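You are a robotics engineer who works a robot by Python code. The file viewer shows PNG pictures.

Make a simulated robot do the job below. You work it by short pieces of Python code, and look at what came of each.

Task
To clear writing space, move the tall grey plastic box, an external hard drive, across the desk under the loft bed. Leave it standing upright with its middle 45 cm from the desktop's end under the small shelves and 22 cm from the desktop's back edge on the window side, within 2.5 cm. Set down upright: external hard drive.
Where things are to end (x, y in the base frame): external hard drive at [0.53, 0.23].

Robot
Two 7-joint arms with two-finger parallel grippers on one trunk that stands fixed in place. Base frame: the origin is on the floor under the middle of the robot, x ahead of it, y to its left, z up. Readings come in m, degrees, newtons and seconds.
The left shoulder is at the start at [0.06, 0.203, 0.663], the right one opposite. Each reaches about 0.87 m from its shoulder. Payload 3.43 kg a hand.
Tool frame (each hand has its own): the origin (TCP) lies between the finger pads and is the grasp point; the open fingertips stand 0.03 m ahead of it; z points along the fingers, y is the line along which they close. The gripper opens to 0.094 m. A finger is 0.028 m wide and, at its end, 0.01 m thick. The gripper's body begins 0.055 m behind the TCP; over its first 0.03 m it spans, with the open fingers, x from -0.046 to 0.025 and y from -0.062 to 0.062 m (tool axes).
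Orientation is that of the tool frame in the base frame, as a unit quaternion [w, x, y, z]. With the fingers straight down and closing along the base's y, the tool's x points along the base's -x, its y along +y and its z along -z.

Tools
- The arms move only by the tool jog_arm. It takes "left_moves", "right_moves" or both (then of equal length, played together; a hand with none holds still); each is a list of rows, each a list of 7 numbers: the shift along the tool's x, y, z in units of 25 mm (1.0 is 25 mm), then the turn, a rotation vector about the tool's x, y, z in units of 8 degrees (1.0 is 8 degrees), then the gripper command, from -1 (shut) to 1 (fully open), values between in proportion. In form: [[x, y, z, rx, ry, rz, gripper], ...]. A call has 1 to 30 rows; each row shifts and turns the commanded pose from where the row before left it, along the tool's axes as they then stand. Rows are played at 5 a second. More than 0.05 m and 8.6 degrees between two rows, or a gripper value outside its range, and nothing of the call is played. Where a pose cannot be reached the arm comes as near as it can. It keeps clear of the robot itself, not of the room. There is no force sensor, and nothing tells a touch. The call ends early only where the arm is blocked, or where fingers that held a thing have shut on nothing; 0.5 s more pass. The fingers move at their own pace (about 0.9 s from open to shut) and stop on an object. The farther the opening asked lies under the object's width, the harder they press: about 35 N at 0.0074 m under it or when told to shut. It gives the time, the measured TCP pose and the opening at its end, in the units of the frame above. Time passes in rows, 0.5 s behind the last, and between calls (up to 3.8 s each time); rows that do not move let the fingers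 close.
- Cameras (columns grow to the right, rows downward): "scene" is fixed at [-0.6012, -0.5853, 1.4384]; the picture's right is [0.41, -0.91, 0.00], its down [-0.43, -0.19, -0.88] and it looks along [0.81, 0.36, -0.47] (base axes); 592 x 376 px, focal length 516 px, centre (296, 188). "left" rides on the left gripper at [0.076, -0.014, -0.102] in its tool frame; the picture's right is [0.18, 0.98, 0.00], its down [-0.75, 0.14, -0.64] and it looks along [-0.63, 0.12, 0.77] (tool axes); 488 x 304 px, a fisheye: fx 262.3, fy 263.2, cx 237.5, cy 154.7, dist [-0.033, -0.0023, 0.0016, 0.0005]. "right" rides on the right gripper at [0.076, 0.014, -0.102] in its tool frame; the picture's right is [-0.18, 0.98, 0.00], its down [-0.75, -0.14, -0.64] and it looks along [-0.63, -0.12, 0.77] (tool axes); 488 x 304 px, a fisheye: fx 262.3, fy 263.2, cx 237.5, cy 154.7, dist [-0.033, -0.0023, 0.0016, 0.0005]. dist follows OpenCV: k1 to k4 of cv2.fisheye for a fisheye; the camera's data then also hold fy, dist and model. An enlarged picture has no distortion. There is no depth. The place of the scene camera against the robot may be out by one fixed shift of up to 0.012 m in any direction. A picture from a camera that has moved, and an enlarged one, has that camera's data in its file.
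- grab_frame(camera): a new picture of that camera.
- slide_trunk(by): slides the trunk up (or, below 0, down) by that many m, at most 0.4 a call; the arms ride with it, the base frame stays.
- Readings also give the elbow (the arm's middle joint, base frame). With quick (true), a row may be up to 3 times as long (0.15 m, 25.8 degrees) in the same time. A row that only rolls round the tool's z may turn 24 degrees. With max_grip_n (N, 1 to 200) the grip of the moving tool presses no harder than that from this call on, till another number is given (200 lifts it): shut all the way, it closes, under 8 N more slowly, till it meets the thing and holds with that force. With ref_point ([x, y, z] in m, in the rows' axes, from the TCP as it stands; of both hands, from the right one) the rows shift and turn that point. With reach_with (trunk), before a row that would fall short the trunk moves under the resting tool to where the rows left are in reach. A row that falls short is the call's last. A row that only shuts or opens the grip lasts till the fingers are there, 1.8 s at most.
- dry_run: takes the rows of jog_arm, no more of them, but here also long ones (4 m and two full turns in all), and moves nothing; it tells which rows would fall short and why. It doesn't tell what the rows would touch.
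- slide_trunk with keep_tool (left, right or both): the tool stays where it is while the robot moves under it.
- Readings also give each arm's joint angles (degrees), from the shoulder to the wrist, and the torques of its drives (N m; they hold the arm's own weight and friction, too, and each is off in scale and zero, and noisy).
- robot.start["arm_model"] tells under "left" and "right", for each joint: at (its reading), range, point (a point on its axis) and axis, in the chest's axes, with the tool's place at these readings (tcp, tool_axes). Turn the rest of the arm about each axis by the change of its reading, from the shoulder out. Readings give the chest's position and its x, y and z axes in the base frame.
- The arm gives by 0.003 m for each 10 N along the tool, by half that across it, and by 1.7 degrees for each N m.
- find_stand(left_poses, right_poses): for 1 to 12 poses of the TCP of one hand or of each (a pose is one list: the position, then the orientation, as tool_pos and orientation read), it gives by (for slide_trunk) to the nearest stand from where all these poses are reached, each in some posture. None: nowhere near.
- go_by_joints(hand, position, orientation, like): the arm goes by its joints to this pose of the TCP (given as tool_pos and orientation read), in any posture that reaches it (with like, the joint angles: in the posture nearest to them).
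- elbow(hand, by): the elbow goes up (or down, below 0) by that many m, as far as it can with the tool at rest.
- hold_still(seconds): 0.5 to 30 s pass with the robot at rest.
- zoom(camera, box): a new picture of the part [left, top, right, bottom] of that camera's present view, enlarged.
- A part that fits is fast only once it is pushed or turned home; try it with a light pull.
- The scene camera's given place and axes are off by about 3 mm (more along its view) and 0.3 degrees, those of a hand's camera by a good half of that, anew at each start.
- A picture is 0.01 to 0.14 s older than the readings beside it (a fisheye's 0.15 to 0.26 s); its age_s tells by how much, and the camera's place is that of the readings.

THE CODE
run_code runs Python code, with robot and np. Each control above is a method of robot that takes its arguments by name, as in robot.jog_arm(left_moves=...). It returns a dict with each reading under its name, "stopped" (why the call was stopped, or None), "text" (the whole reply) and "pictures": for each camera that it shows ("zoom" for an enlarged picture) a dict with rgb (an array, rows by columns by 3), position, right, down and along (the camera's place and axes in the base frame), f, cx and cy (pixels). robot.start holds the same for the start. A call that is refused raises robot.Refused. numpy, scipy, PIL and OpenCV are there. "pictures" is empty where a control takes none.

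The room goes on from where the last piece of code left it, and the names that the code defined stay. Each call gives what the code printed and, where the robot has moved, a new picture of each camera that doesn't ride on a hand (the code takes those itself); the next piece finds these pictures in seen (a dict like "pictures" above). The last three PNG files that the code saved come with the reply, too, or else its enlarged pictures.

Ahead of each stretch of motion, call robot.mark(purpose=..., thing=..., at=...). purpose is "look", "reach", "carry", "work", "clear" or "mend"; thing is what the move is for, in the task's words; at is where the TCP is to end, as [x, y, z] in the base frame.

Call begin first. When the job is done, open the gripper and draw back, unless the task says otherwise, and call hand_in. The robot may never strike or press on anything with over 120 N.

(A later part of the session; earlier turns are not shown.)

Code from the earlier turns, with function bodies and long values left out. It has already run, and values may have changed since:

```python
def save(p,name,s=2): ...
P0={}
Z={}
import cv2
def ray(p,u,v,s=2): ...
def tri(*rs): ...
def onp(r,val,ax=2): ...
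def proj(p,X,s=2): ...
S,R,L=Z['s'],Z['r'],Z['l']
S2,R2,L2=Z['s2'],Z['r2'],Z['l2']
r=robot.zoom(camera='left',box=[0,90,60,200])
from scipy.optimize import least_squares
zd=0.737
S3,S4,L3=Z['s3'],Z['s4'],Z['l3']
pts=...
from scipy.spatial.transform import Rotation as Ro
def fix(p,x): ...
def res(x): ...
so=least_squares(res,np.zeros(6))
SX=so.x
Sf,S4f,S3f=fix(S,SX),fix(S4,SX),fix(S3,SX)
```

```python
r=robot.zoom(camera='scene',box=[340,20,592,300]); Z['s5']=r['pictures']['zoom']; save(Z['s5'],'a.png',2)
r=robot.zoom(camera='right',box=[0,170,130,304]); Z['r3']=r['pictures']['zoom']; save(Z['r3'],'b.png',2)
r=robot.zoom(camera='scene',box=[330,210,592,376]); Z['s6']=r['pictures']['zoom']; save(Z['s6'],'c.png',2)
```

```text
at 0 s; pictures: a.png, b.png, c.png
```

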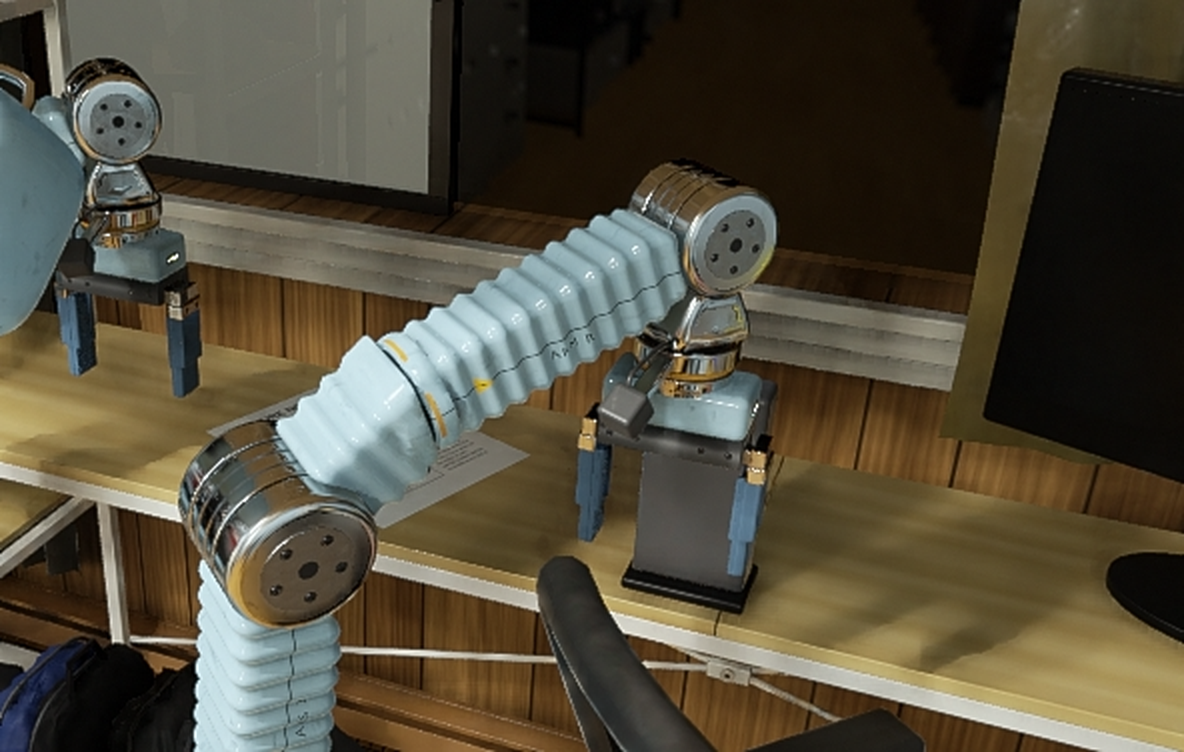

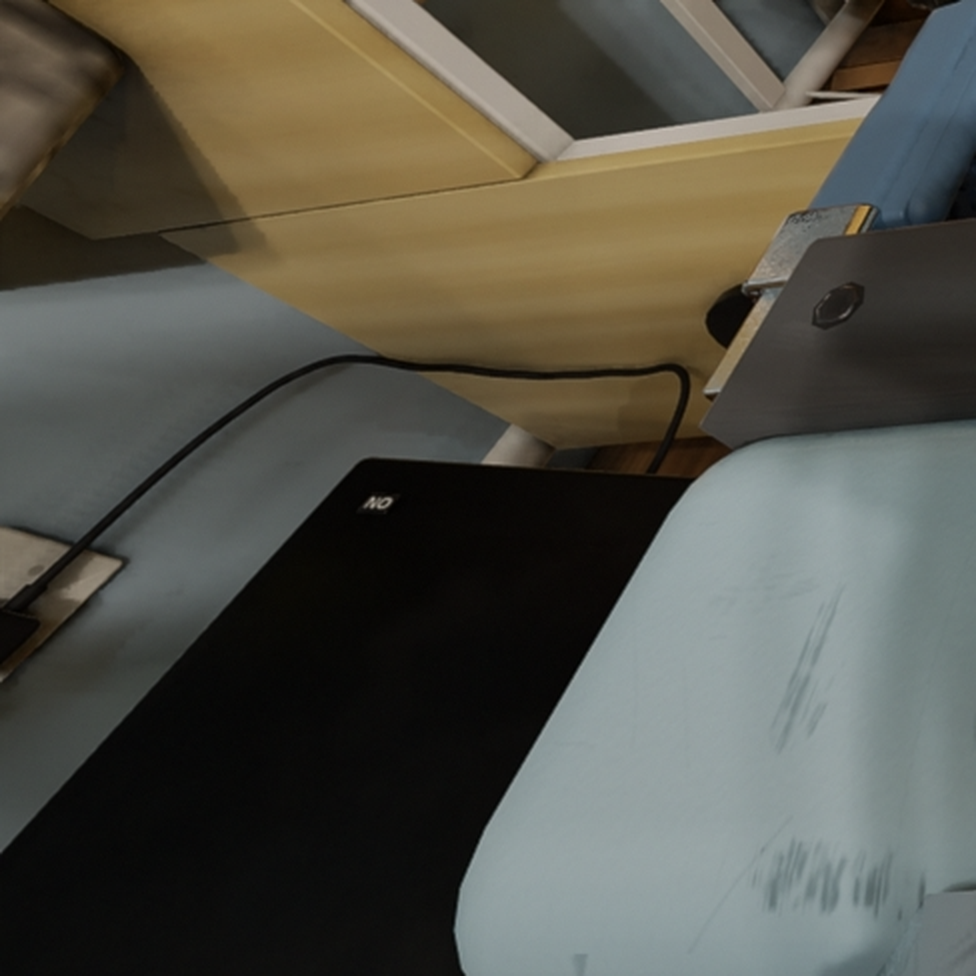

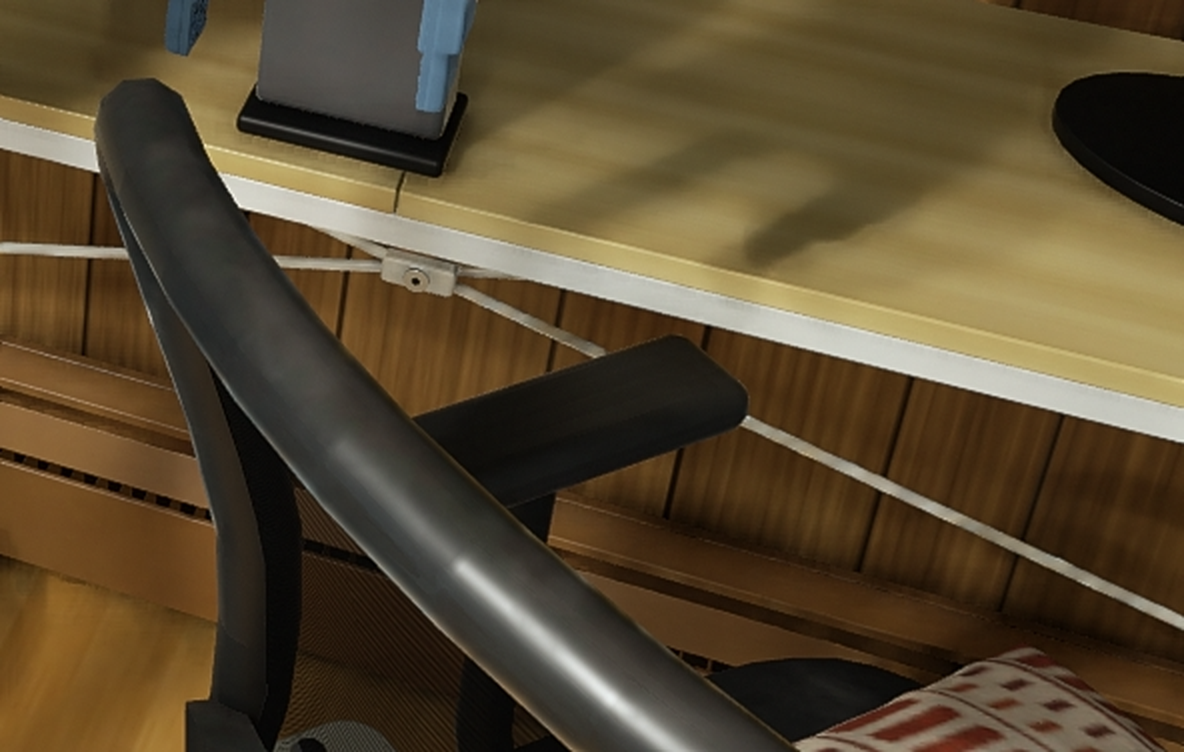

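```python
S5f,S6f=fix(Z['s5'],SX),fix(Z['s6'],SX)
print('monitor base left',onp(ray(S6f,1053,115),zd+.008))
for xx in (0.55,0.6,0.65,0.7): print('monitor left edge',onp(ray(S5f,984,417),xx,0),onp(ray(S5f,1062,73),xx,0))
for zz in (0.9,0.95,1.0,1.05): print('chair top',onp(ray(S6f,140,80),zz))
print('armrest',tri(ray(S6f,680,337),ray(P0['right'],350,310)))
AM=robot.start['arm_model']
CP=np.array(robot.start['chest position']); CA=np.array(robot.start['chest axes']).T
def fk(h,q,dz=0):
    m=AM[h]; T=np.eye(4); pts=[]
    for i in range(7):
        p=np.array(m['point'][i]); a=np.array(m['axis'][i]); a=a/np.linalg.norm(a)
        pts.append(T[:3,:3]@p+T[:3,3])
        Rm=Ro.from_rotvec(a*np.radians(q[i]-m['at'][i])).as_matrix(); Ti=np.eye(4); Ti[:3,:3]=Rm; Ti[:3,3]=p-Rm@p; T=T@Ti
    tcp=T[:3,:3]@np.array(m['tcp'])+T[:3,3]; Rt=T[:3,:3]@np.array(m['tool_axes']).T
    o=CP+[0,0,dz]
    return o+CA@tcp, CA@Rt, np.array([o+CA@p for p in pts])
def ik(h,p,Rt,q0,dz=0,w=2e-5):
    rg=np.array(AM[h]['range'])
    def f(q):
        t,Rm,_=fk(h,q,dz)
        return np.r_[t-p,0.2*Ro.from_matrix(Rm@Rt.T).as_rotvec(),w*(q-q0)]
    s=least_squares(f,np.clip(q0,rg[:,0]+1,rg[:,1]-1),bounds=(rg[:,0],rg[:,1]),x_scale=30)
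    return s.x,np.linalg.norm(s.fun[:6])
Rd=np.diag([-1.,1,-1])
def ori(opt,tilt,yaw=0):
    return Ro.from_euler('z',yaw,degrees=True).as_matrix()@Ro.from_euler('x',tilt,degrees=True).as_matrix()@Ro.from_euler('z',90*opt,degrees=True).as_matrix()@Rd
def quat(Rm):
    q=Ro.from_matrix(Rm).as_quat(); return [float(q[3]),float(q[0]),float(q[1]),float(q[2])]
def mat(q): return Ro.from_quat([q[1],q[2],q[3],q[0]]).as_matrix()
np.set_printoptions(suppress=True,linewidth=160)
q0=np.array(robot.start['right_joint angles'])
for opt in (1,-1):
  for tilt in (0,20,30,45,60,75):
    qq=q0.copy(); qq[6]-=90*opt
    qa,ea=ik('right',np.array([.4775,-.425,.91]),ori(opt,tilt),qq,dz=0.03)
    print(opt,tilt,'pick',qa.round(0),round(ea,4),fk('right',qa,.03)[2][3].round(2))
    for yaw in (0,-25,-45):
        qb,eb=ik('right',np.array([.53,.22,.91]),ori(opt,tilt,yaw),qa,dz=0.03)
        print('      yaw',yaw,qb.round(0),round(eb,4),fk('right',qb,.03)[2][3].round(2))
```

```text
monitor base left [ 0.6264 -0.7584  0.745 ]
monitor left edge [ 0.55   -0.626   0.9155] [ 0.55   -0.625   1.2001]
monitor left edge [ 0.6    -0.6276  0.8928] [ 0.6    -0.6266  1.1898]
monitor left edge [ 0.65   -0.6292  0.8701] [ 0.65   -0.6281  1.1795]
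monitor left edge [ 0.7    -0.6308  0.8475] [ 0.7    -0.6297  1.1692]
chair top [ 0.2213 -0.3646  0.9   ]
chair top [ 0.1449 -0.3856  0.95  ]
chair top [ 0.0684 -0.4065  1.    ]
chair top [-0.008  -0.4275  1.05  ]
armrest (array([ 0.4462, -0.5968,  0.672 ]), [0.0017, 0.0017])
1 0 pick [  23.   20.   24.   48.  -30.  111. -102.] 0.0 [ 0.2  -0.35  0.97]
      yaw 0 [-48.  63.  14.  13. -28. 106. -45.] 0.0705 [ 0.27 -0.01  0.89]
      yaw -25 [-48.  63.  13.  13. -27. 106. -20.] 0.0705 [ 0.27 -0.01  0.89]
      yaw -45 [-48.  63.  14.  13. -28. 106.   0.] 0.0705 [ 0.27 -0.01  0.89]
1 20 pick [  18.   22.    1.   41.   -0.  115. -108.] 0.0079 [ 0.22 -0.35  0.96]
      yaw 0 [-45.  62.   0.  13.  -0.  98. -45.] 0.0367 [ 0.29 -0.03  0.89]
      yaw -25 [-48.  62.  -3.  13.  -5.  96. -21.] 0.0252 [ 0.28 -0.03  0.9 ]
      yaw -45 [-50.  62.  -8.  13.  -7.  95.  -2.] 0.0217 [ 0.27 -0.02  0.9 ]
1 30 pick [  35.   23.   25.   42.    0.  115. -101.] 0.0149 [ 0.21 -0.38  0.95]
      yaw 0 [-41.  62.  16.  13.  -8.  95. -44.] 0.0192 [ 0.29 -0.04  0.89]
      yaw -25 [-45.  61.  12.  13. -15.  92. -20.] 0.0022 [ 0.28 -0.03  0.9 ]
      yaw -45 [-48.  55.   7.  26. -21.  84.   2.] 0.0 [ 0.26 -0.05  0.93]
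1 45 pick [ 53.  30.  56.  43.   0. 115. -91.] 0.0193 [ 0.2  -0.43  0.92]
      yaw 0 [-28.  56.  43.  33. -19.  79. -41.] 0.0 [ 0.31 -0.11  0.91]
      yaw -25 [-27.  45.  38.  56. -29.  59. -10.] 0.0 [ 0.28 -0.15  0.95]
      yaw -45 [-32.  42.  35.  61. -46.  58.  19.] 0.0 [ 0.26 -0.14  0.97]
1 60 pick [ 60.  40.  77.  42.   0. 115. -80.] 0.0157 [ 0.2  -0.46  0.87]
      yaw 0 [-12.  53.  59.  56. -19.  57. -41.] 0.0 [ 0.34 -0.18  0.9 ]
      yaw -25 [-16.  40.  45.  74. -31.  35.  -7.] 0.0 [ 0.28 -0.2   0.96]
      yaw -45 [-13.  45.  63.  79. -81.  49.  42.] 0.0001 [ 0.3  -0.2   0.94]
1 75 pick [ 61.  50.  91.  41.   1. 115. -71.] 0.0049 [ 0.22 -0.48  0.83]
      yaw 0 [ -1.  57.  69.  69. -14.  40. -47.] 0.0 [ 0.35 -0.23  0.87]
      yaw -25 [-14.  35.  38.  87.  -0.  10. -34.] 0.0 [ 0.27 -0.22  0.97]
      yaw -45 [  -1.   74.   99.   92. -127.   66.   49.] 0.0 [ 0.39 -0.2   0.8 ]
-1 0 pick [ 23.  20.  24.  48. -30. 111.  78.] 0.0 [ 0.2  -0.35  0.97]
      yaw 0 [-48.  63.  14.  13. -28. 106. 135.] 0.0704 [ 0.27 -0.01  0.89]
      yaw -25 [-48.  63.  11.  13. -25. 106. 160.] 0.0704 [ 0.27 -0.01  0.89]
      yaw -45 [-55.  66. -64.  13.  44. 107. 172.] 0.0704 [ 0.27 -0.01  0.89]
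-1 20 pick [ 18.  22.   1.  41.  -0. 115.  72.] 0.0079 [ 0.22 -0.35  0.96]
      yaw 0 [-45.  62.   0.  13.  -0.  98. 135.] 0.0367 [ 0.29 -0.03  0.89]
      yaw -25 [-48.  62.  -6.  13.  -2.  96. 159.] 0.0252 [ 0.28 -0.03  0.9 ]
      yaw -45 [-56.  65. -66.  13.  48.  98. 172.] 0.0216 [ 0.27 -0.02  0.9 ]
-1 30 pick [ 35.  23.  25.  42.   0. 115.  79.] 0.0149 [ 0.21 -0.38  0.95]
      yaw 0 [-41.  62.  17.  13.  -8.  95. 136.] 0.0192 [ 0.29 -0.04  0.89]
      yaw -25 [-45.  61.  12.  13. -15.  92. 160.] 0.0022 [ 0.28 -0.03  0.9 ]
      yaw -45 [-58.  58. -40.  26.  22.  84. 172.] 0.0001 [ 0.24 -0.02  0.93]
-1 45 pick [ 53.  30.  56.  43.   0. 115.  89.] 0.0193 [ 0.2  -0.43  0.92]
      yaw 0 [-28.  56.  43.  33. -19.  79. 139.] 0.0 [ 0.31 -0.11  0.91]
      yaw -25 [-27.  45.  38.  56. -29.  59. 170.] 0.0 [ 0.28 -0.15  0.95]
      yaw -45 [-64.  41. -29.  61.   9.  50. 172.] 0.0001 [ 0.19 -0.08  0.99]
-1 60 pick [ 60.  40.  77.  42.   0. 115. 100.] 0.0157 [ 0.2  -0.46  0.87]
      yaw 0 [-12.  53.  59.  56. -19.  57. 139.] 0.0 [ 0.34 -0.18  0.9 ]
      yaw -25 [-16.  39.  44.  74. -30.  35. 172.] 0.0 [ 0.28 -0.2   0.96]
      yaw -45 [-65.  33. -26.  79.   6.  24. 172.] 0.0001 [ 0.17 -0.12  1.01]
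-1 75 pick [ 61.  50.  91.  41.   1. 115. 109.] 0.0049 [ 0.22 -0.48  0.83]
      yaw 0 [ -1.  57.  69.  69. -14.  40. 133.] 0.0 [ 0.35 -0.23  0.87]
      yaw -25 [-14.  35.  38.  87.  -0.  10. 146.] 0.0 [ 0.27 -0.22  0.97]
      yaw -45 [-59.  29. -17.  92.  42.  -2. 132.] 0.0001 [ 0.17 -0.14  1.02]
at 0 s; pictures: none, as the robot has not moved
```

```python
from scipy.spatial.transform import Slerp
ql=np.array(robot.start['left_joint angles'])
for tilt in (65,70,75,80,90):
    Rg=ori(-1,-tilt); pg=np.array([.4775,-.400,.90])
    qa,ea=ik('left',pg,Rg,np.array([20,-50,-40,40,10,50,40.]))
    print(tilt,'pick',qa.round(0),round(ea,4),fk('left',qa)[2][3].round(2))
    for yaw in (60,90):
        Rp=ori(-1,-tilt,yaw)
        qb,eb=ik('left',np.array([.516,.23,.90]),Rp,np.array([0,0,0,100,0,30,0.]))
        print('      yaw',yaw,qb.round(0),round(eb,4),fk('left',qb)[2][3].round(2))
    r=robot.find_stand(left_poses=[list(pg)+quat(Rg),list(pg+[0,0.01,.035])+quat(Rg),[.516,.23,.90]+quat(Rp)])
    print(r['text'][:300])
```

```text
65 pick [123. -77.  79.  13. 130.  72. -47.] 0.0057 [ 0.27 -0.01  0.83]
      yaw 60 [-18. -11. -15. 107.  25.  31. -54.] 0.0 [0.04 0.34 0.98]
      yaw 90 [ 35. -17.  41. 114. -29.  17.  22.] 0.0 [0.01 0.26 1.  ]
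by: None
70 pick [118. -79.  78.  26. 136.  74. -54.] 0.0 [ 0.25 -0.04  0.83]
      yaw 60 [-29. -13. -25. 110.  31.  26. -62.] 0.0 [0.03 0.35 0.97]
      yaw 90 [ 44. -21.  46. 118. -12.   7.   7.] 0.0 [0.01 0.23 1.  ]
by: None
75 pick [113. -82.  77.  37. 143.  76. -61.] 0.0 [ 0.23 -0.06  0.82]
      yaw 60 [-62. -21. -50. 113.   4.  16. -41.] 0.0 [0.04 0.41 0.94]
      yaw 90 [-10. -14.   5. 121. -97.  19.  83.] 0.0001 [0.02 0.33 0.98]
by: None
80 pick [111. -84.  76.  44. 150.  76. -65.] 0.0 [ 0.21 -0.07  0.81]
      yaw 60 [-70. -27. -54. 116.  -8.  10. -32.] 0.0 [0.04 0.44 0.91]
      yaw 90 [ 41. -21.  43. 125.   8.  -9. -14.] 0.0 [0.   0.24 1.  ]
by: None
90 pick [107. -84.  84.  53. 155.  75. -75.] 0.0 [ 0.19 -0.08  0.81]
      yaw 60 [-77. -34. -59. 122. -25.  -1. -22.] 0.0 [0.05 0.47 0.88]
      yaw 90 [ 12. -14.  20. 130.  18. -27. -31.] 0.0 [0.01 0.3  0.99]
by: None
at 0 s; pictures: scene
```

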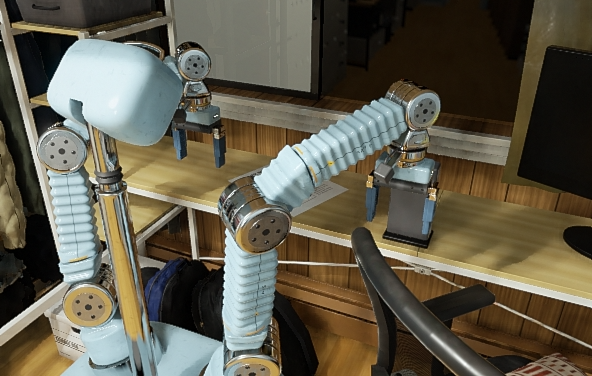

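```python
def rows_from(p0,R0,poses,g):
    rows=[];p=np.array(p0,float);Rm=R0
    for i,(p1,R1) in enumerate(poses):
        gi=g[i] if hasattr(g,'__len__') else g
        rows.append([float(v) for v in np.r_[Rm.T@(np.array(p1)-p)/0.025,np.degrees(Ro.from_matrix(Rm.T@R1).as_rotvec())/8,gi]])
        p=np.array(p1);Rm=R1
    return rows
def line(p0,R0,p1,R1,n):
    sl=Slerp([0,1],Ro.from_matrix([R0,R1]))
    return [(np.array(p0)+(np.array(p1)-p0)*s,sl(s).as_matrix()) for s in np.linspace(0,1,n+1)[1:]]
pL=np.array(robot.start['left_tool_pos']);RL=mat(robot.start['left_orientation'])
for tilt in (70,80,90):
    Rg=ori(-1,-tilt); pg=np.array([.4775,-.400,.89])
    print('tilt',tilt,'pick',robot.find_stand(left_poses=[list(pg)+quat(Rg)])['text'])
    for yaw in (60,90): print('  place',yaw,robot.find_stand(left_poses=[[.516,.23,.89]+quat(ori(-1,-tilt,yaw))])['text'])
    ps=line(pL,RL,pg+[0,.09,.02],Rg,16)+line(pg+[0,.09,.02],Rg,pg,Rg,5)
    print(robot.dry_run(left_moves=rows_from(pL,RL,ps,1))['text'])
    q=ql.copy()
    for p,Rm in ps: q,e=ik('left',p,Rm,q)
    print(q.round(0),e,fk('left',q)[2][3].round(3))
```

```text
tilt 70 pick by: None
  place 60 by: 0.0
  place 90 by: 0.0
every row is in reach
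[-44.  64.  22.  31.  16.  49. -50.] 7.606597531142752e-06 [0.285 0.025 0.857]
tilt 80 pick by: None
  place 60 by: 0.0
  place 90 by: 0.0
every row is in reach
[-36.  61.  32.  47.  25.  34. -64.] 2.8843037950336657e-06 [0.302 0.062 0.867]
tilt 90 pick by: 0.0
  place 60 by: 0.0
  place 90 by: 0.0
every row is in reach
[-28.  64.  46.  55.  31.  23. -80.] 2.167562518237367e-06 [0.329 0.084 0.846]
at 0 s; pictures: scene
```

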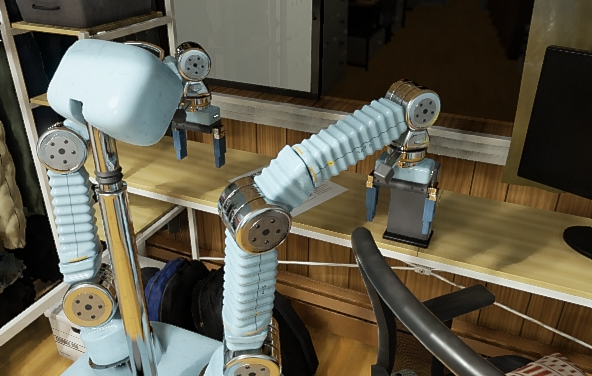

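```python
from scipy.interpolate import CubicSpline
def bez(P,s):
    P=[np.array(p,float) for p in P]
    while len(P)>1: P=[a+(b-a)*s for a,b in zip(P[:-1],P[1:])]
    return P[0]
def trap(t,a=0.25):
    t=np.clip(t,0,1); v=1/(1-a)
    return v*t*t/(2*a) if t<a else (1-v*(1-t)**2/(2*a) if t>1-a else v*(t-a/2))
for tilt in (72,76,80):
    Rg=ori(-1,-tilt); pg=np.array([.4775,-.400,.89]); Rp=ori(-1,-tilt,90); pp=np.array([.518,.23,.89])
    ps=line(pL,RL,pg+[0,.09,.02],Rg,6)+[(pg,Rg),(pg+[0,.005,.035],Rg)]
    for s in np.linspace(0,1,13)[1:]:
        ps.append((bez([pg+[0,.005,.035],[.5,-.25,.95],[.56,.1,.95],pp+[0,0,.03]],s),ori(-1,-tilt,90*s)))
    ps+=[(pp,Rp),(pp-0.11*Rp[:,2]+[0,0,.02],Rp)]
    print(tilt,robot.dry_run(left_moves=rows_from(pL,RL,ps,1))['text'])
    q=ql.copy(); pr,Rr=pL,RL
    for p,Rm in ps:
        for p_,R_ in line(pr,Rr,p,Rm,3): q,e=ik('left',p_,R_,q)
        pr,Rr=p,Rm
        print('  ',p.round(3),q.round(0),round(e,4),fk('left',q)[2][3].round(3))
```

```text
72 every row is in reach
   [ 0.337 -0.008  0.943] [-58.  10.  -6.  76. -11.  97.  37.] 0.0 [0.116 0.241 1.003]
   [ 0.365 -0.068  0.937] [-56.  12.  -4.  78.  -8.  80.  25.] 0.0 [0.124 0.232 1.002]
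   [ 0.393 -0.129  0.93 ] [-52.  15.  -1.  80.  -2.  63.   9.] 0.0 [0.139 0.219 1.   ]
   [ 0.421 -0.189  0.923] [-45.  21.   5.  80.   8.  48. -12.] 0.0 [0.17  0.2   0.992]
   [ 0.449 -0.25   0.917] [-36.  31.  17.  74.  18.  40. -36.] 0.0 [0.223 0.176 0.967]
   [ 0.478 -0.31   0.91 ] [-30.  47.  29.  60.  22.  40. -59.] 0.0 [0.287 0.134 0.916]
   [ 0.478 -0.4    0.89 ] [-42.  63.  24.  36.  18.  45. -52.] 0.0 [0.288 0.035 0.862]
   [ 0.478 -0.395  0.925] [-47.  69.  21.  14.  15.  58. -46.] 0.0001 [ 0.278 -0.003  0.836]
   [ 0.484 -0.355  0.931] [-41.  51.  21.  48.  17.  38. -46.] 0.0 [0.271 0.083 0.91 ]
   [ 0.491 -0.307  0.935] [-38.  41.  18.  63.  17.  29. -43.] 0.0 [0.251 0.131 0.943]
   [ 0.499 -0.254  0.939] [-37.  32.  14.  75.  17.  23. -40.] 0.0 [0.224 0.171 0.967]
   [ 0.507 -0.197  0.941] [-37.  24.   9.  84.  16.  19. -35.] 0.0 [0.194 0.205 0.983]
   [ 0.515 -0.138  0.943] [-39.  16.   3.  91.  13.  16. -30.] 0.0 [0.162 0.233 0.993]
   [ 0.522 -0.077  0.943] [-43.  10.  -6.  97.   6.  14. -21.] 0.0 [0.133 0.258 0.997]
   [ 0.527 -0.016  0.942] [-49.   5. -16. 102.  -9.  13.  -7.] 0.0 [0.109 0.281 0.997]
   [0.531 0.042 0.94 ] [-49.  -1. -19. 105. -30.  14.  14.] 0.0 [0.09  0.306 0.992]
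   [0.533 0.098 0.937] [-44.  -5. -17. 108. -48.  16.  30.] 0.0 [0.072 0.324 0.987]
   [0.531 0.149 0.933] [-39.  -8. -15. 111. -61.  19.  43.] 0.0 [0.055 0.336 0.982]
   [0.526 0.193 0.927] [-35. -11. -13. 113. -71.  22.  54.] 0.0 [0.04  0.343 0.979]
   [0.518 0.23  0.92 ] [-31. -13. -11. 116. -80.  27.  63.] 0.0 [0.027 0.347 0.976]
   [0.518 0.23  0.89 ] [-30. -13. -11. 121. -91.  24.  75.] 0.0 [0.027 0.346 0.976]
   [0.413 0.23  0.944] [-37. -29.  -4. 123. -71.  41.  55.] 0.0 [-0.047  0.39   0.933]
76 every row is in reach
   [ 0.337 -0.008  0.943] [-58.  10.  -6.  76. -11.  96.  37.] 0.0 [0.114 0.243 1.003]
   [ 0.365 -0.068  0.937] [-56.  11.  -4.  80.  -8.  78.  25.] 0.0 [0.121 0.237 1.002]
   [ 0.393 -0.129  0.93 ] [-52.  14.  -1.  82.  -2.  59.   9.] 0.0 [0.135 0.225 1.   ]
   [ 0.421 -0.189  0.923] [-44.  20.   6.  83.  10.  44. -13.] 0.0 [0.167 0.207 0.993]
   [ 0.449 -0.25   0.917] [-33.  30.  19.  78.  22.  35. -40.] 0.0 [0.224 0.185 0.968]
   [ 0.478 -0.31   0.91 ] [-27.  47.  33.  64.  26.  36. -64.] 0.0 [0.294 0.145 0.912]
   [ 0.478 -0.4    0.89 ] [-39.  61.  27.  42.  21.  39. -58.] 0.0 [0.294 0.05  0.867]
   [ 0.478 -0.395  0.925] [-43.  62.  24.  32.  20.  46. -52.] 0.0 [0.285 0.033 0.864]
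   [ 0.484 -0.355  0.931] [-38.  50.  24.  53.  21.  32. -52.] 0.0 [0.276 0.095 0.912]
   [ 0.491 -0.307  0.935] [-35.  40.  22.  67.  22.  24. -49.] 0.0 [0.256 0.142 0.942]
   [ 0.499 -0.254  0.939] [-33.  31.  19.  78.  23.  17. -47.] 0.0 [0.229 0.181 0.965]
   [ 0.507 -0.197  0.941] [-32.  23.  15.  87.  23.  13. -44.] 0.0 [0.198 0.214 0.981]
   [ 0.515 -0.138  0.943] [-34.  16.   8.  94.  21.  10. -39.] 0.0 [0.165 0.242 0.991]
   [ 0.522 -0.077  0.943] [-39.   9.  -2. 100.  16.   8. -32.] 0.0 [0.133 0.264 0.996]
   [ 0.527 -0.016  0.942] [-52.   4. -19. 105.  -3.   7. -13.] 0.0 [0.106 0.284 0.997]
   [0.531 0.042 0.94 ] [-54.  -1. -24. 108. -44.   8.  27.] 0.0 [0.088 0.31  0.991]
   [0.533 0.098 0.937] [-47.  -6. -20. 111. -66.  12.  48.] 0.0 [0.07  0.329 0.985]
   [0.531 0.149 0.933] [-43.  -9. -18. 114. -79.  16.  60.] 0.0 [0.054 0.342 0.98 ]
   [0.526 0.193 0.927] [-40. -12. -18. 116. -88.  21.  69.] 0.0 [0.039 0.351 0.975]
   [0.518 0.23  0.92 ] [-38. -14. -17. 119. -94.  27.  76.] 0.0 [0.027 0.358 0.971]
   [0.518 0.23  0.89 ] [ -38.  -14.  -19.  123. -106.   26.   88.] 0.0 [0.029 0.358 0.971]
   [0.411 0.23  0.937] [-42. -31.  -7. 128. -81.  41.  64.] 0.0 [-0.046  0.406  0.922]
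80 every row is in reach
   [ 0.337 -0.008  0.943] [-58.   9.  -6.  77. -11.  95.  37.] 0.0 [0.113 0.246 1.003]
   [ 0.365 -0.068  0.937] [-56.  10.  -4.  81.  -8.  76.  26.] 0.0 [0.118 0.241 1.002]
   [ 0.393 -0.129  0.93 ] [-52.  13.  -2.  85.  -1.  56.   9.] 0.0 [0.131 0.231 1.001]
   [ 0.421 -0.189  0.923] [-44.  19.   6.  85.  12.  40. -15.] 0.0 [0.163 0.214 0.994]
   [ 0.449 -0.25   0.917] [-30.  30.  23.  81.  26.  31. -44.] 0.0 [0.226 0.193 0.967]
   [ 0.478 -0.31   0.91 ] [-23.  47.  38.  67.  29.  32. -70.] 0.0 [0.302 0.155 0.906]
   [ 0.478 -0.4    0.89 ] [-37.  61.  31.  47.  25.  34. -64.] 0.0 [0.302 0.061 0.867]
   [ 0.478 -0.395  0.925] [-40.  61.  28.  39.  23.  39. -58.] 0.0 [0.292 0.05  0.87 ]
   [ 0.484 -0.355  0.931] [-35.  50.  28.  58.  25.  27. -58.] 0.0 [0.283 0.106 0.91 ]
   [ 0.491 -0.307  0.935] [-31.  40.  28.  71.  27.  18. -57.] 0.0 [0.265 0.152 0.938]
   [ 0.499 -0.254  0.939] [-27.  32.  27.  82.  28.  12. -55.] 0.0 [0.239 0.193 0.96 ]
   [ 0.507 -0.197  0.941] [-24.  24.  25.  90.  30.   7. -54.] 0.0 [0.208 0.227 0.975]
   [ 0.515 -0.138  0.943] [-22.  16.  22.  97.  31.   4. -52.] 0.0 [0.175 0.255 0.986]
   [ 0.522 -0.077  0.943] [-22.   9.  16. 103.  31.   2. -50.] 0.0 [0.14  0.276 0.992]
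   [ 0.527 -0.016  0.942] [-39.   3.  -7. 108.  27.   1. -44.] 0.0001 [0.107 0.29  0.995]
   [0.531 0.042 0.94 ] [ -68.   -2.  -38.  111.   87.   -5. -105.] 0.0 [0.088 0.315 0.99 ]
   [0.533 0.098 0.937] [ -67.   -7.  -38.  114.   82.  -12. -102.] 0.0 [0.075 0.343 0.979]
   [0.531 0.149 0.933] [ -65.  -12.  -37.  116.   78.  -19. -100.] 0.0 [0.063 0.365 0.969]
   [0.526 0.193 0.927] [-63. -15. -37. 119.  75. -26. -98.] 0.0 [0.052 0.381 0.96 ]
   [0.518 0.23  0.92 ] [-61. -18. -35. 121.  72. -34. -96.] 0.0 [0.042 0.392 0.952]
   [0.518 0.23  0.89 ] [-62. -18. -39. 126.  63. -34. -86.] 0.0 [0.044 0.394 0.951]
   [0.41  0.23  0.929] [ -60.  -35.  -17.  132.   85.  -50. -108.] 0.0 [-0.014  0.448  0.895]
at 0 s; pictures: scene
```

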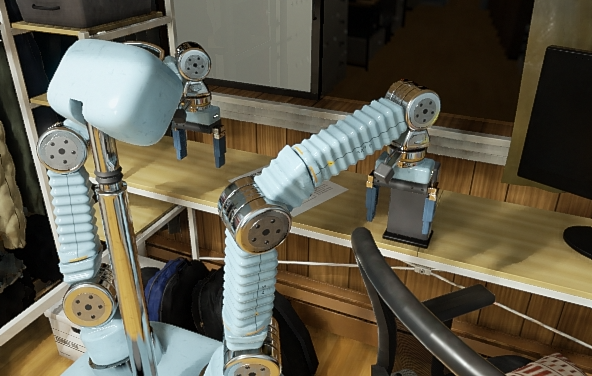

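```python
TILT=73
Rg=ori(-1,-TILT); pg=np.array([.4775,-.399,.895]); pre=pg-0.095*Rg[:,2]
sl=Slerp([0,1],Ro.from_matrix([RL,Rg])); N=18
ps=[]
for t in np.linspace(0,1,N+1)[1:]:
    s=trap(t,.2); ps.append((bez([pL,pL+[.09,-.09,0.005],pre-0.12*Rg[:,2],pre],s),sl(min(s,1)).as_matrix()))
rows=rows_from(pL,RL,ps,1); A=np.array(rows)
print(np.linalg.norm(A[:,:3],axis=1).max()*25,np.linalg.norm(A[:,3:6],axis=1).max()*8)
d=robot.dry_run(left_moves=rows)['text']; print(d)
if 'every row' in d:
    robot.mark(purpose='reach',thing='external hard drive',at=[float(v) for v in pg])
    st=robot.jog_arm(left_moves=rows); print(st['text'])
    P1=robot.grab_frame(camera='left')['pictures']['left']; save(P1,'a.png')
    Z['s7']=robot.zoom(camera='scene',box=[300,120,470,260])['pictures']['zoom']; save(Z['s7'],'b.png')
```

```text
30.002160892856107 7.693013503908371
every row is in reach
t: 4.9
left_tool_pos: [0.4751, -0.3063, 0.9251]
left_orientation: [0.421, 0.568, 0.569, -0.419]
left_opening: 0.0941
left_joint angles: [-30.1, 45.6, 29.7, 58.9, 22.0, 41.2, -57.7]
left_joint torques: [-6.03, -16.69, 4.11, -5.8, 0.52, -0.61, 0.01]
left_elbow: [0.2802, 0.1365, 0.9192]
right_tool_pos: [0.2312, -0.4328, 0.9485]
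right_orientation: [-0.001, 0.0, 1.0, 0.001]
right_opening: 0.0941
right_joint angles: [59.3, -20.6, 21.6, 74.8, -8.8, 111.7, -42.3]
right_joint torques: [-0.97, -5.03, 1.27, -5.87, 0.02, -0.02, -0.02]
right_elbow: [0.0262, -0.2409, 1.0027]
left joints allow a turn about the tool's z of: [150.0, -250.0]
trunk travel left (down, up): [-0.218, 0.032]
chest position: [0.0019, -0.0009, 0.6631]
chest axes: [[1.0, 0.0, -0.0017], [0.0, 1.0, 0.0013], [0.0017, -0.0013, 1.0]]
at 5 s; pictures: scene, a.png, b.png
```

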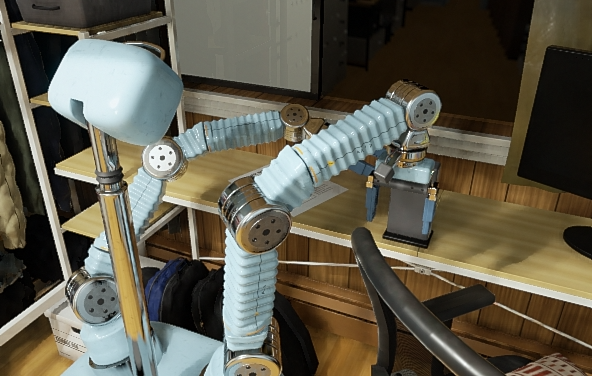

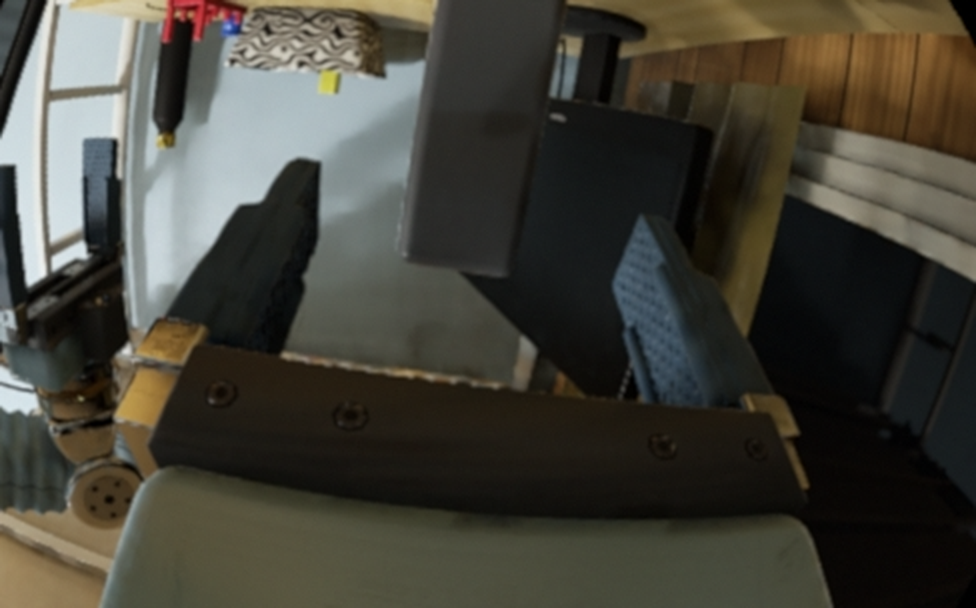

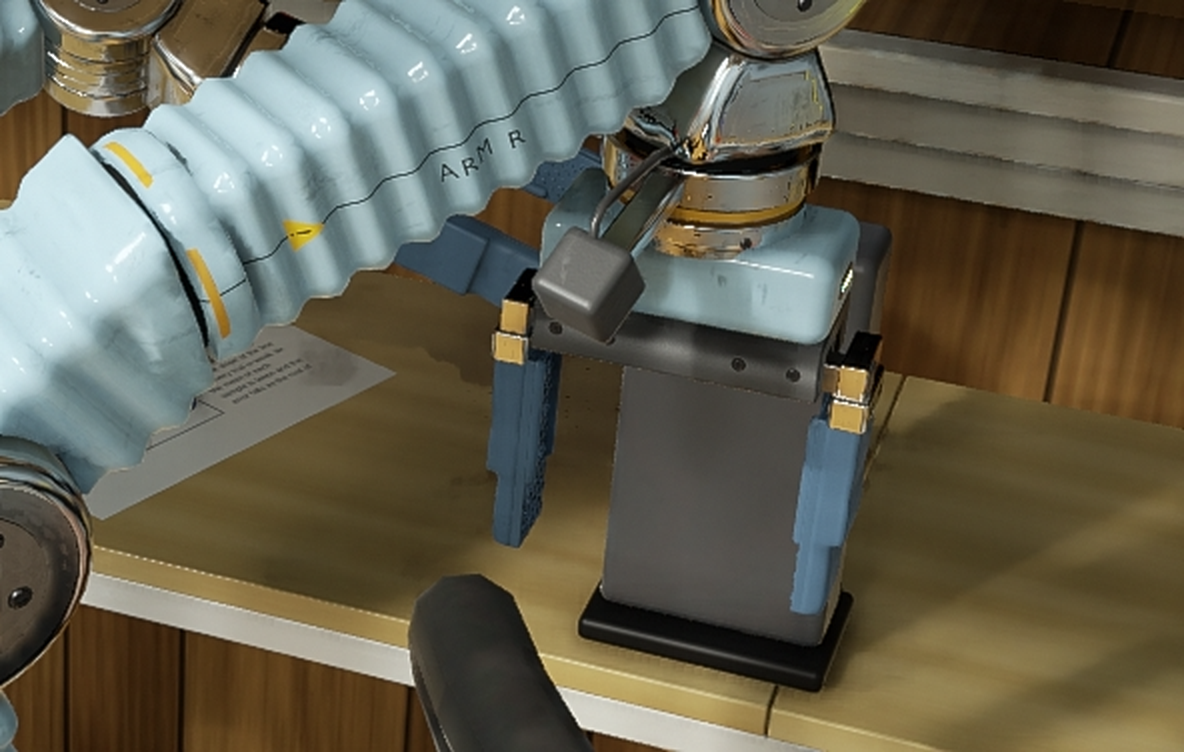

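```python
for uv in [(400,260),(508,278),(436,3),(565,3)]:
    print(uv,onp(ray(P1,*uv),-0.366,1))
r=robot.zoom(camera='left',box=[170,0,320,150]); Z['l4']=r['pictures']['zoom']; save(Z['l4'],'a.png'); print(r.keys())
print(pre,P1['position'],Z['l4']['position'], pre+Rg@[.076,-.014,-.102])
```

```text
(400, 260) [ 0.4528 -0.366   0.9419]
(508, 278) [ 0.4929 -0.366   0.9427]
(436, 3) [ 0.451  -0.366   0.8495]
(565, 3) [ 0.4939 -0.366   0.8405]
dict_keys(['stopped', 'text', '2.69 times; it has an f, cx and cy of its own', 'pictures'])
[ 0.4775     -0.30815105  0.92277531] [ 0.46   -0.1853  0.8822] [ 0.46   -0.1853  0.8822] [ 0.4635     -0.18838771  0.87991806]
at 5 s; pictures: a.png
```

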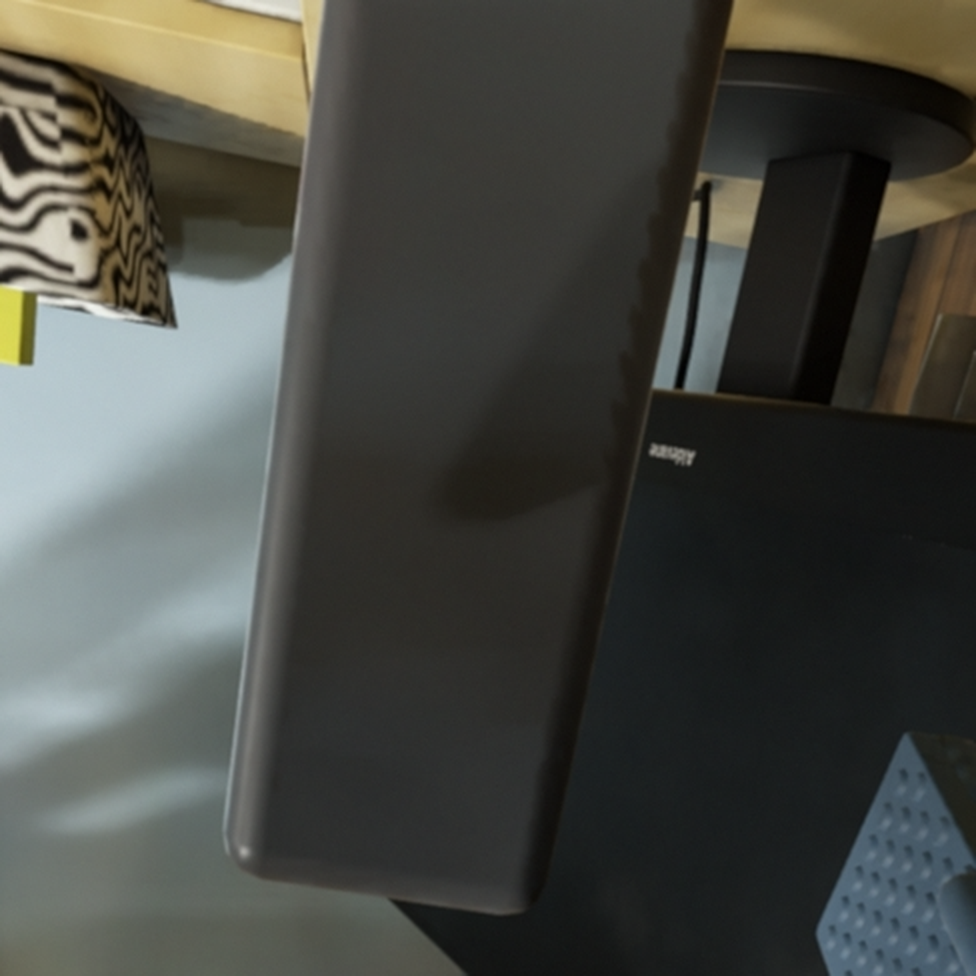

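```python
L4=Z['l4']
for uv in [(224,840),(545,895),(324,3),(733,3),(380,898)]:
    print(uv,onp(ray(L4,*uv),-0.368,1))
pc=np.array(st['left_tool_pos']);Rc=mat(st['left_orientation'])
print('cam in tool',Rc.T@(P1['position']-pc))
for uv in [(320,162),(640,214)]:
    o,d=ray(P1,*uv); print(onp((Rc.T@(o-pc),Rc.T@d),0.03))
print(np.degrees(Ro.from_matrix(Rc@Rg.T).as_rotvec()))
```

```text
(224, 840) [ 0.4515 -0.368   0.9391]
(545, 895) [ 0.4956 -0.368   0.94  ]
(324, 3) [ 0.4514 -0.368   0.8444]
(733, 3) [ 0.4952 -0.368   0.8362]
(380, 898) [ 0.4733 -0.368   0.9439]
cam in tool [ 0.07655096 -0.01482036 -0.10310057]
[ 0.012  -0.0477  0.03  ]
[0.0124 0.0471 0.03  ]
[ 0.0870394  -0.08210643  0.16159623]
at 5 s; pictures: none, as the robot has not moved
```

```python
pg=np.array([.474,-.398,.896])
ps=[(pc+(pg-pc)*trap(t,.3),Rg) for t in np.linspace(0,1,8)[1:]]
ps+=[(pg,Rg),(pg,Rg)]
rows=rows_from(pc,Rc,ps,[1]*8+[-1])
robot.mark(purpose='reach',thing='external hard drive',at=[float(v) for v in pg])
st=robot.jog_arm(left_moves=rows); print(st['text'])
P2=robot.grab_frame(camera='left')['pictures']['left']; save(P2,'a.png')
Z['s8']=robot.zoom(camera='scene',box=[350,140,470,260])['pictures']['zoom']; save(Z['s8'],'b.png')
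Z['r8']=robot.zoom(camera='right',box=[210,125,340,210])['pictures']['zoom']; save(Z['r8'],'c.png')
```

```text
t: 8.0
left_tool_pos: [0.4742, -0.3989, 0.8988]
left_orientation: [0.419, 0.57, 0.566, -0.422]
left_opening: 0.0495
left_joint angles: [-41.8, 61.5, 25.2, 36.5, 17.4, 44.4, -52.5]
left_joint torques: [-4.96, -18.46, 2.45, -5.17, 0.37, -0.43, 0.01]
left_elbow: [0.2856, 0.0392, 0.8632]
right_tool_pos: [0.2311, -0.4327, 0.9485]
right_orientation: [-0.001, 0.0, 1.0, 0.001]
right_opening: 0.0941
right_joint angles: [59.3, -20.7, 21.7, 74.8, -8.8, 111.7, -42.2]
right_joint torques: [-1.0, -4.91, 1.32, -5.91, 0.02, 0.01, -0.02]
right_elbow: [0.0276, -0.2406, 1.0052]
left joints allow a turn about the tool's z of: [130.0, -230.0]
trunk travel left (down, up): [-0.218, 0.032]
chest position: [0.0007, 0.0003, 0.662]
chest axes: [[1.0, 0.0, -0.0016], [0.0, 1.0, 0.0017], [0.0016, -0.0017, 1.0]]
at 8 s; pictures: scene, a.png, b.png, c.png
```

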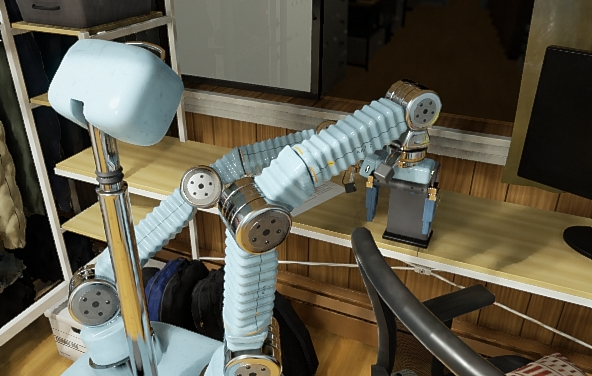

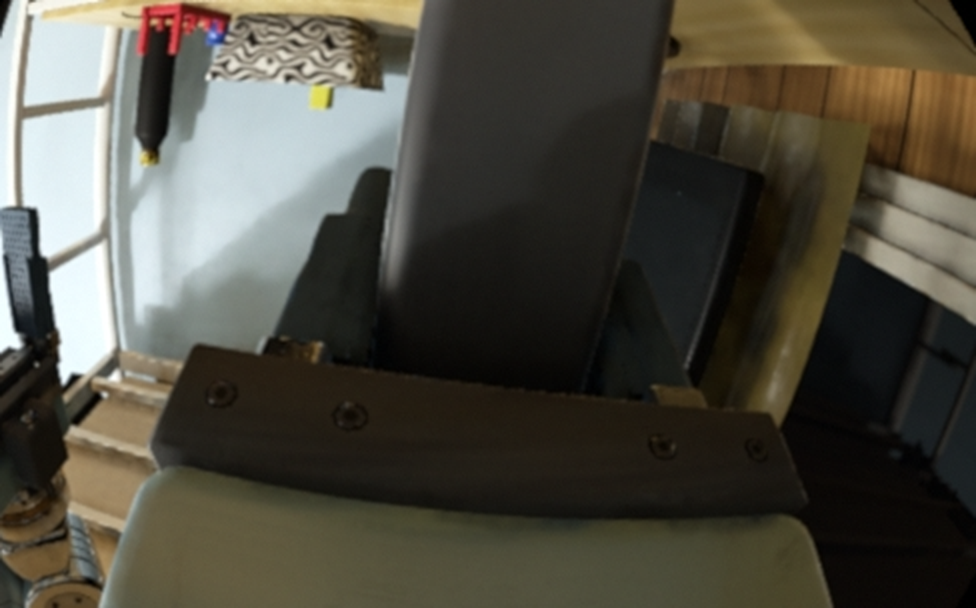

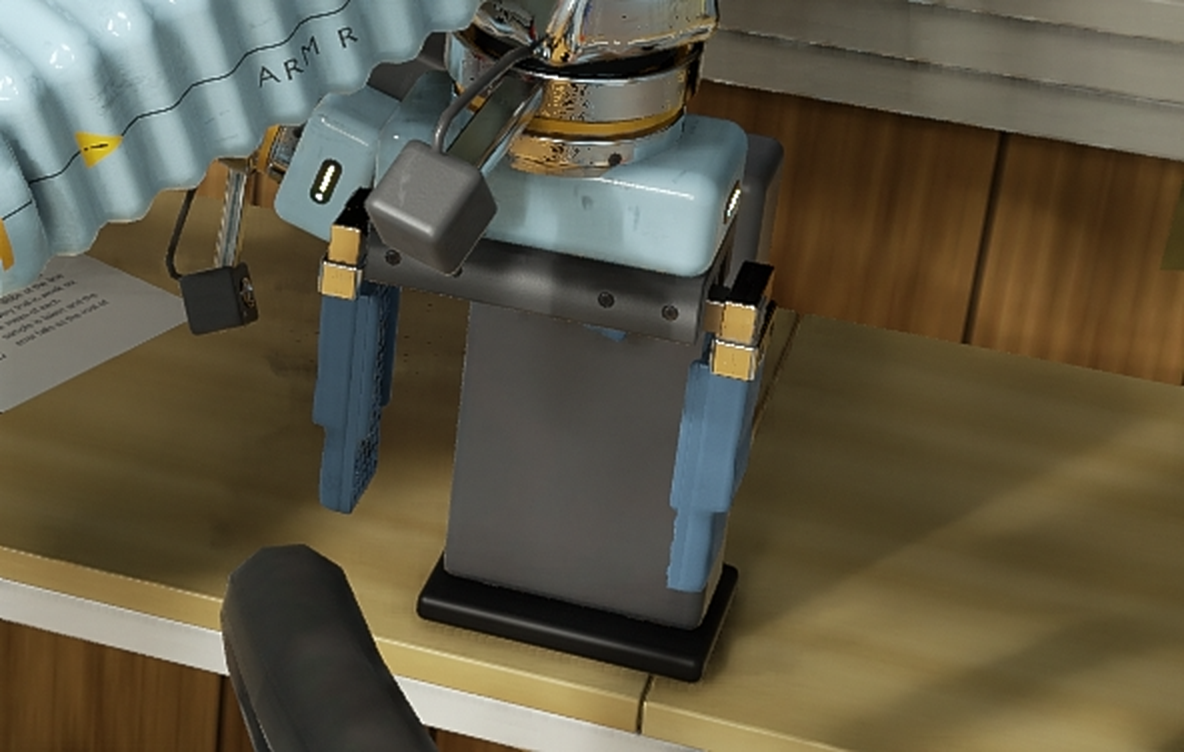

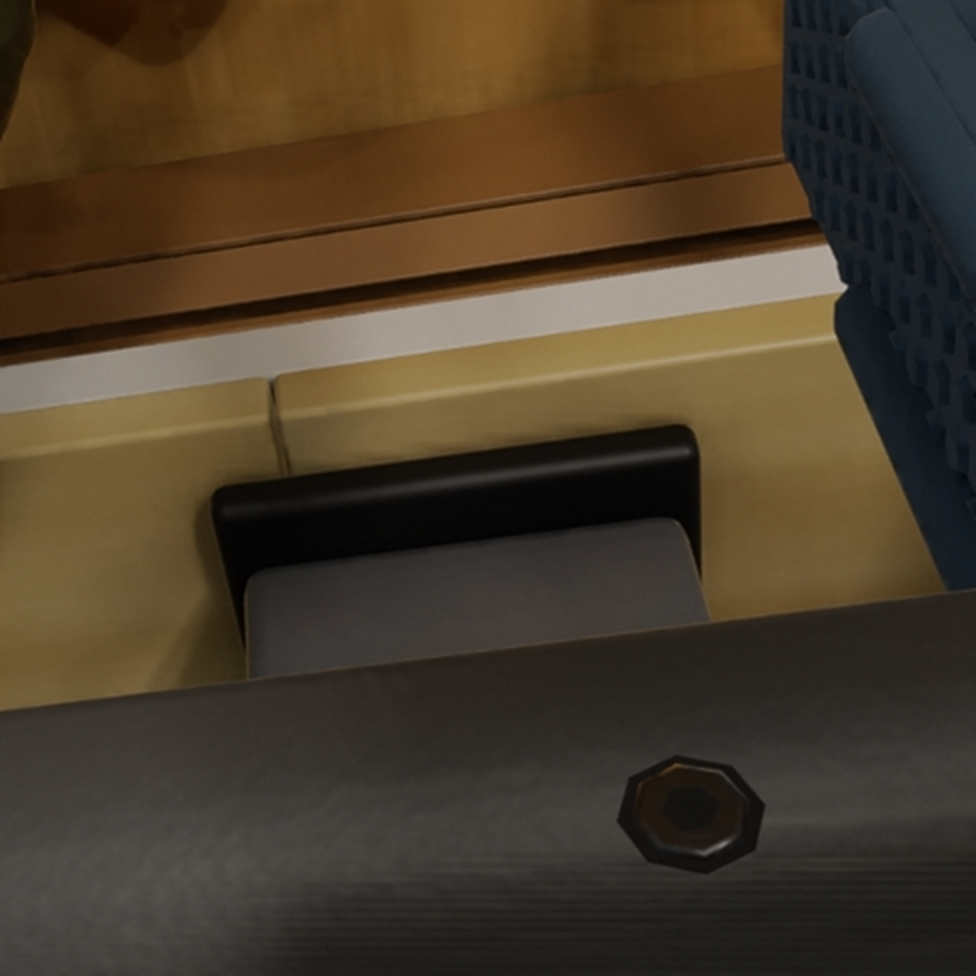

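```python
for yy in (-0.364,-0.368,-0.375):
    print(yy,[onp(ray(P2,*uv),yy,1) for uv in [(422,3),(673,3),(381,260),(612,280)]])
pc=np.array(st['left_tool_pos']);Rc=mat(st['left_orientation'])
pgm,Rgm=pc.copy(),Rc.copy()
print(np.degrees(Ro.from_matrix(Rc@Rg.T).as_rotvec()))
r=robot.zoom(camera='left',box=[110,60,380,220]); Z['l5']=r['pictures']['zoom']
im=(255*(Z['l5']['rgb']/255.)**0.5).astype(np.uint8); save({'rgb':im},'a.png')
off=np.array([pc[0],-0.4135])-pc[:2]
pp=np.r_[np.array([.532,.23])-np.array([-off[1],off[0]]),pc[2]]; print(pp)
def carry(N=28):
    end=pp+[0,0,.02]
    ctrl=[pc,pc+[0,.005,.05],[.49,-.30,.955],[.53,-.05,.955],[.53,.23,.955],end+[0,0,.025],end]
    ss=np.linspace(0,1,600); C=np.array([bez(ctrl,s) for s in ss]); Lc=np.r_[0,np.cumsum(np.linalg.norm(np.diff(C,axis=0),axis=1))]
    ps=[]
    for t in np.linspace(0,1,N+1)[1:]:
        l=trap(t,.3)*Lc[-1]; p=np.array([np.interp(l,Lc,C[:,k]) for k in range(3)])
        u=trap((l-.03)/(Lc[-1]-.05),.1)
        ps.append((p,Ro.from_euler('z',90*u,degrees=True).as_matrix()@Rc))
    return ps
ps=carry(); rows=rows_from(pc,Rc,ps,-1); A=np.array(rows)
print(np.linalg.norm(A[:,:3],axis=1).max()*25,np.linalg.norm(A[:,3:6],axis=1).max()*8)
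q=np.array(st['left_joint angles'])
for p,Rm in ps:
    q,e=ik('left',p,Rm,q); print(p.round(3),q.round(0),round(e,4))
print(robot.dry_run(left_moves=rows)['text'])
```

```text
-0.364 [array([ 0.4541, -0.364 ,  0.838 ]), array([ 0.495 , -0.364 ,  0.8276]), array([ 0.4541, -0.364 ,  0.882 ]), array([ 0.4951, -0.364 ,  0.879 ])]
-0.368 [array([ 0.4537, -0.368 ,  0.8373]), array([ 0.4966, -0.368 ,  0.8264]), array([ 0.4537, -0.368 ,  0.8834]), array([ 0.4967, -0.368 ,  0.8802])]
-0.375 [array([ 0.4531, -0.375 ,  0.8361]), array([ 0.4993, -0.375 ,  0.8243]), array([ 0.4531, -0.375 ,  0.8857]), array([ 0.4994, -0.375 ,  0.8823])]
[-0.02634344  0.002617   -0.40535755]
[0.5174 0.23   0.8988]
33.67939414679724 5.520159245055787
[ 0.474 -0.399  0.901] [-42.  62.  25.  35.  17.  45. -52.] 0.0
[ 0.474 -0.397  0.907] [-43.  62.  25.  33.  17.  46. -51.] 0.0
[ 0.475 -0.392  0.915] [-43.  62.  24.  32.  17.  48. -51.] 0.0
[ 0.477 -0.381  0.923] [-42.  60.  25.  34.  17.  48. -51.] 0.0
[ 0.479 -0.364  0.93 ] [-40.  57.  25.  39.  18.  47. -51.] 0.0
[ 0.482 -0.343  0.936] [-37.  52.  25.  46.  18.  44. -52.] 0.0
[ 0.486 -0.318  0.94 ] [-35.  46.  25.  55.  19.  38. -51.] 0.0
[ 0.49  -0.288  0.944] [-32.  40.  24.  64.  20.  33. -49.] 0.0
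[ 0.494 -0.255  0.946] [-31.  34.  22.  72.  20.  28. -47.] 0.0
[ 0.497 -0.222  0.948] [-30.  28.  19.  79.  20.  24. -44.] 0.0
[ 0.501 -0.188  0.95 ] [-31.  22.  16.  85.  19.  21. -41.] 0.0
[ 0.504 -0.155  0.951] [-33.  18.  11.  89.  17.  18. -36.] 0.0
[ 0.507 -0.121  0.951] [-37.  13.   5.  94.  12.  16. -29.] 0.0
[ 0.51  -0.088  0.952] [-43.  10.  -4.  97.   3.  14. -19.] 0.0
[ 0.513 -0.054  0.952] [-50.   6. -12. 100. -11.  13.  -4.] 0.0
[ 0.515 -0.02   0.952] [-54.   3. -17. 103. -30.  14.  16.] 0.0
[0.517 0.013 0.952] [-54.   0. -18. 105. -47.  16.  33.] 0.0
[0.519 0.047 0.951] [-52.  -3. -17. 107. -59.  19.  44.] 0.0
[0.52 0.08 0.95] [-50.  -5. -16. 109. -67.  23.  52.] 0.0
[0.521 0.114 0.949] [-49.  -7. -16. 110. -73.  26.  58.] 0.0
[0.522 0.144 0.947] [-47.  -9. -16. 111. -77.  29.  61.] 0.0
[0.522 0.17  0.945] [-46. -10. -16. 112. -79.  32.  64.] 0.0
[0.521 0.192 0.942] [-45. -11. -17. 112. -81.  33.  65.] 0.0
[0.52  0.209 0.939] [-44. -12. -18. 113. -81.  32.  64.] 0.0
[0.519 0.222 0.934] [-43. -14. -19. 114. -82.  31.  64.] 0.0
[0.518 0.229 0.927] [-43. -14. -20. 115. -83.  29.  65.] 0.0
[0.517 0.23  0.921] [-42. -14. -20. 116. -85.  29.  66.] 0.0
[0.517 0.23  0.919] [-42. -14. -20. 117. -85.  29.  67.] 0.0
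every row is in reach
at 8 s; pictures: scene, a.png
```

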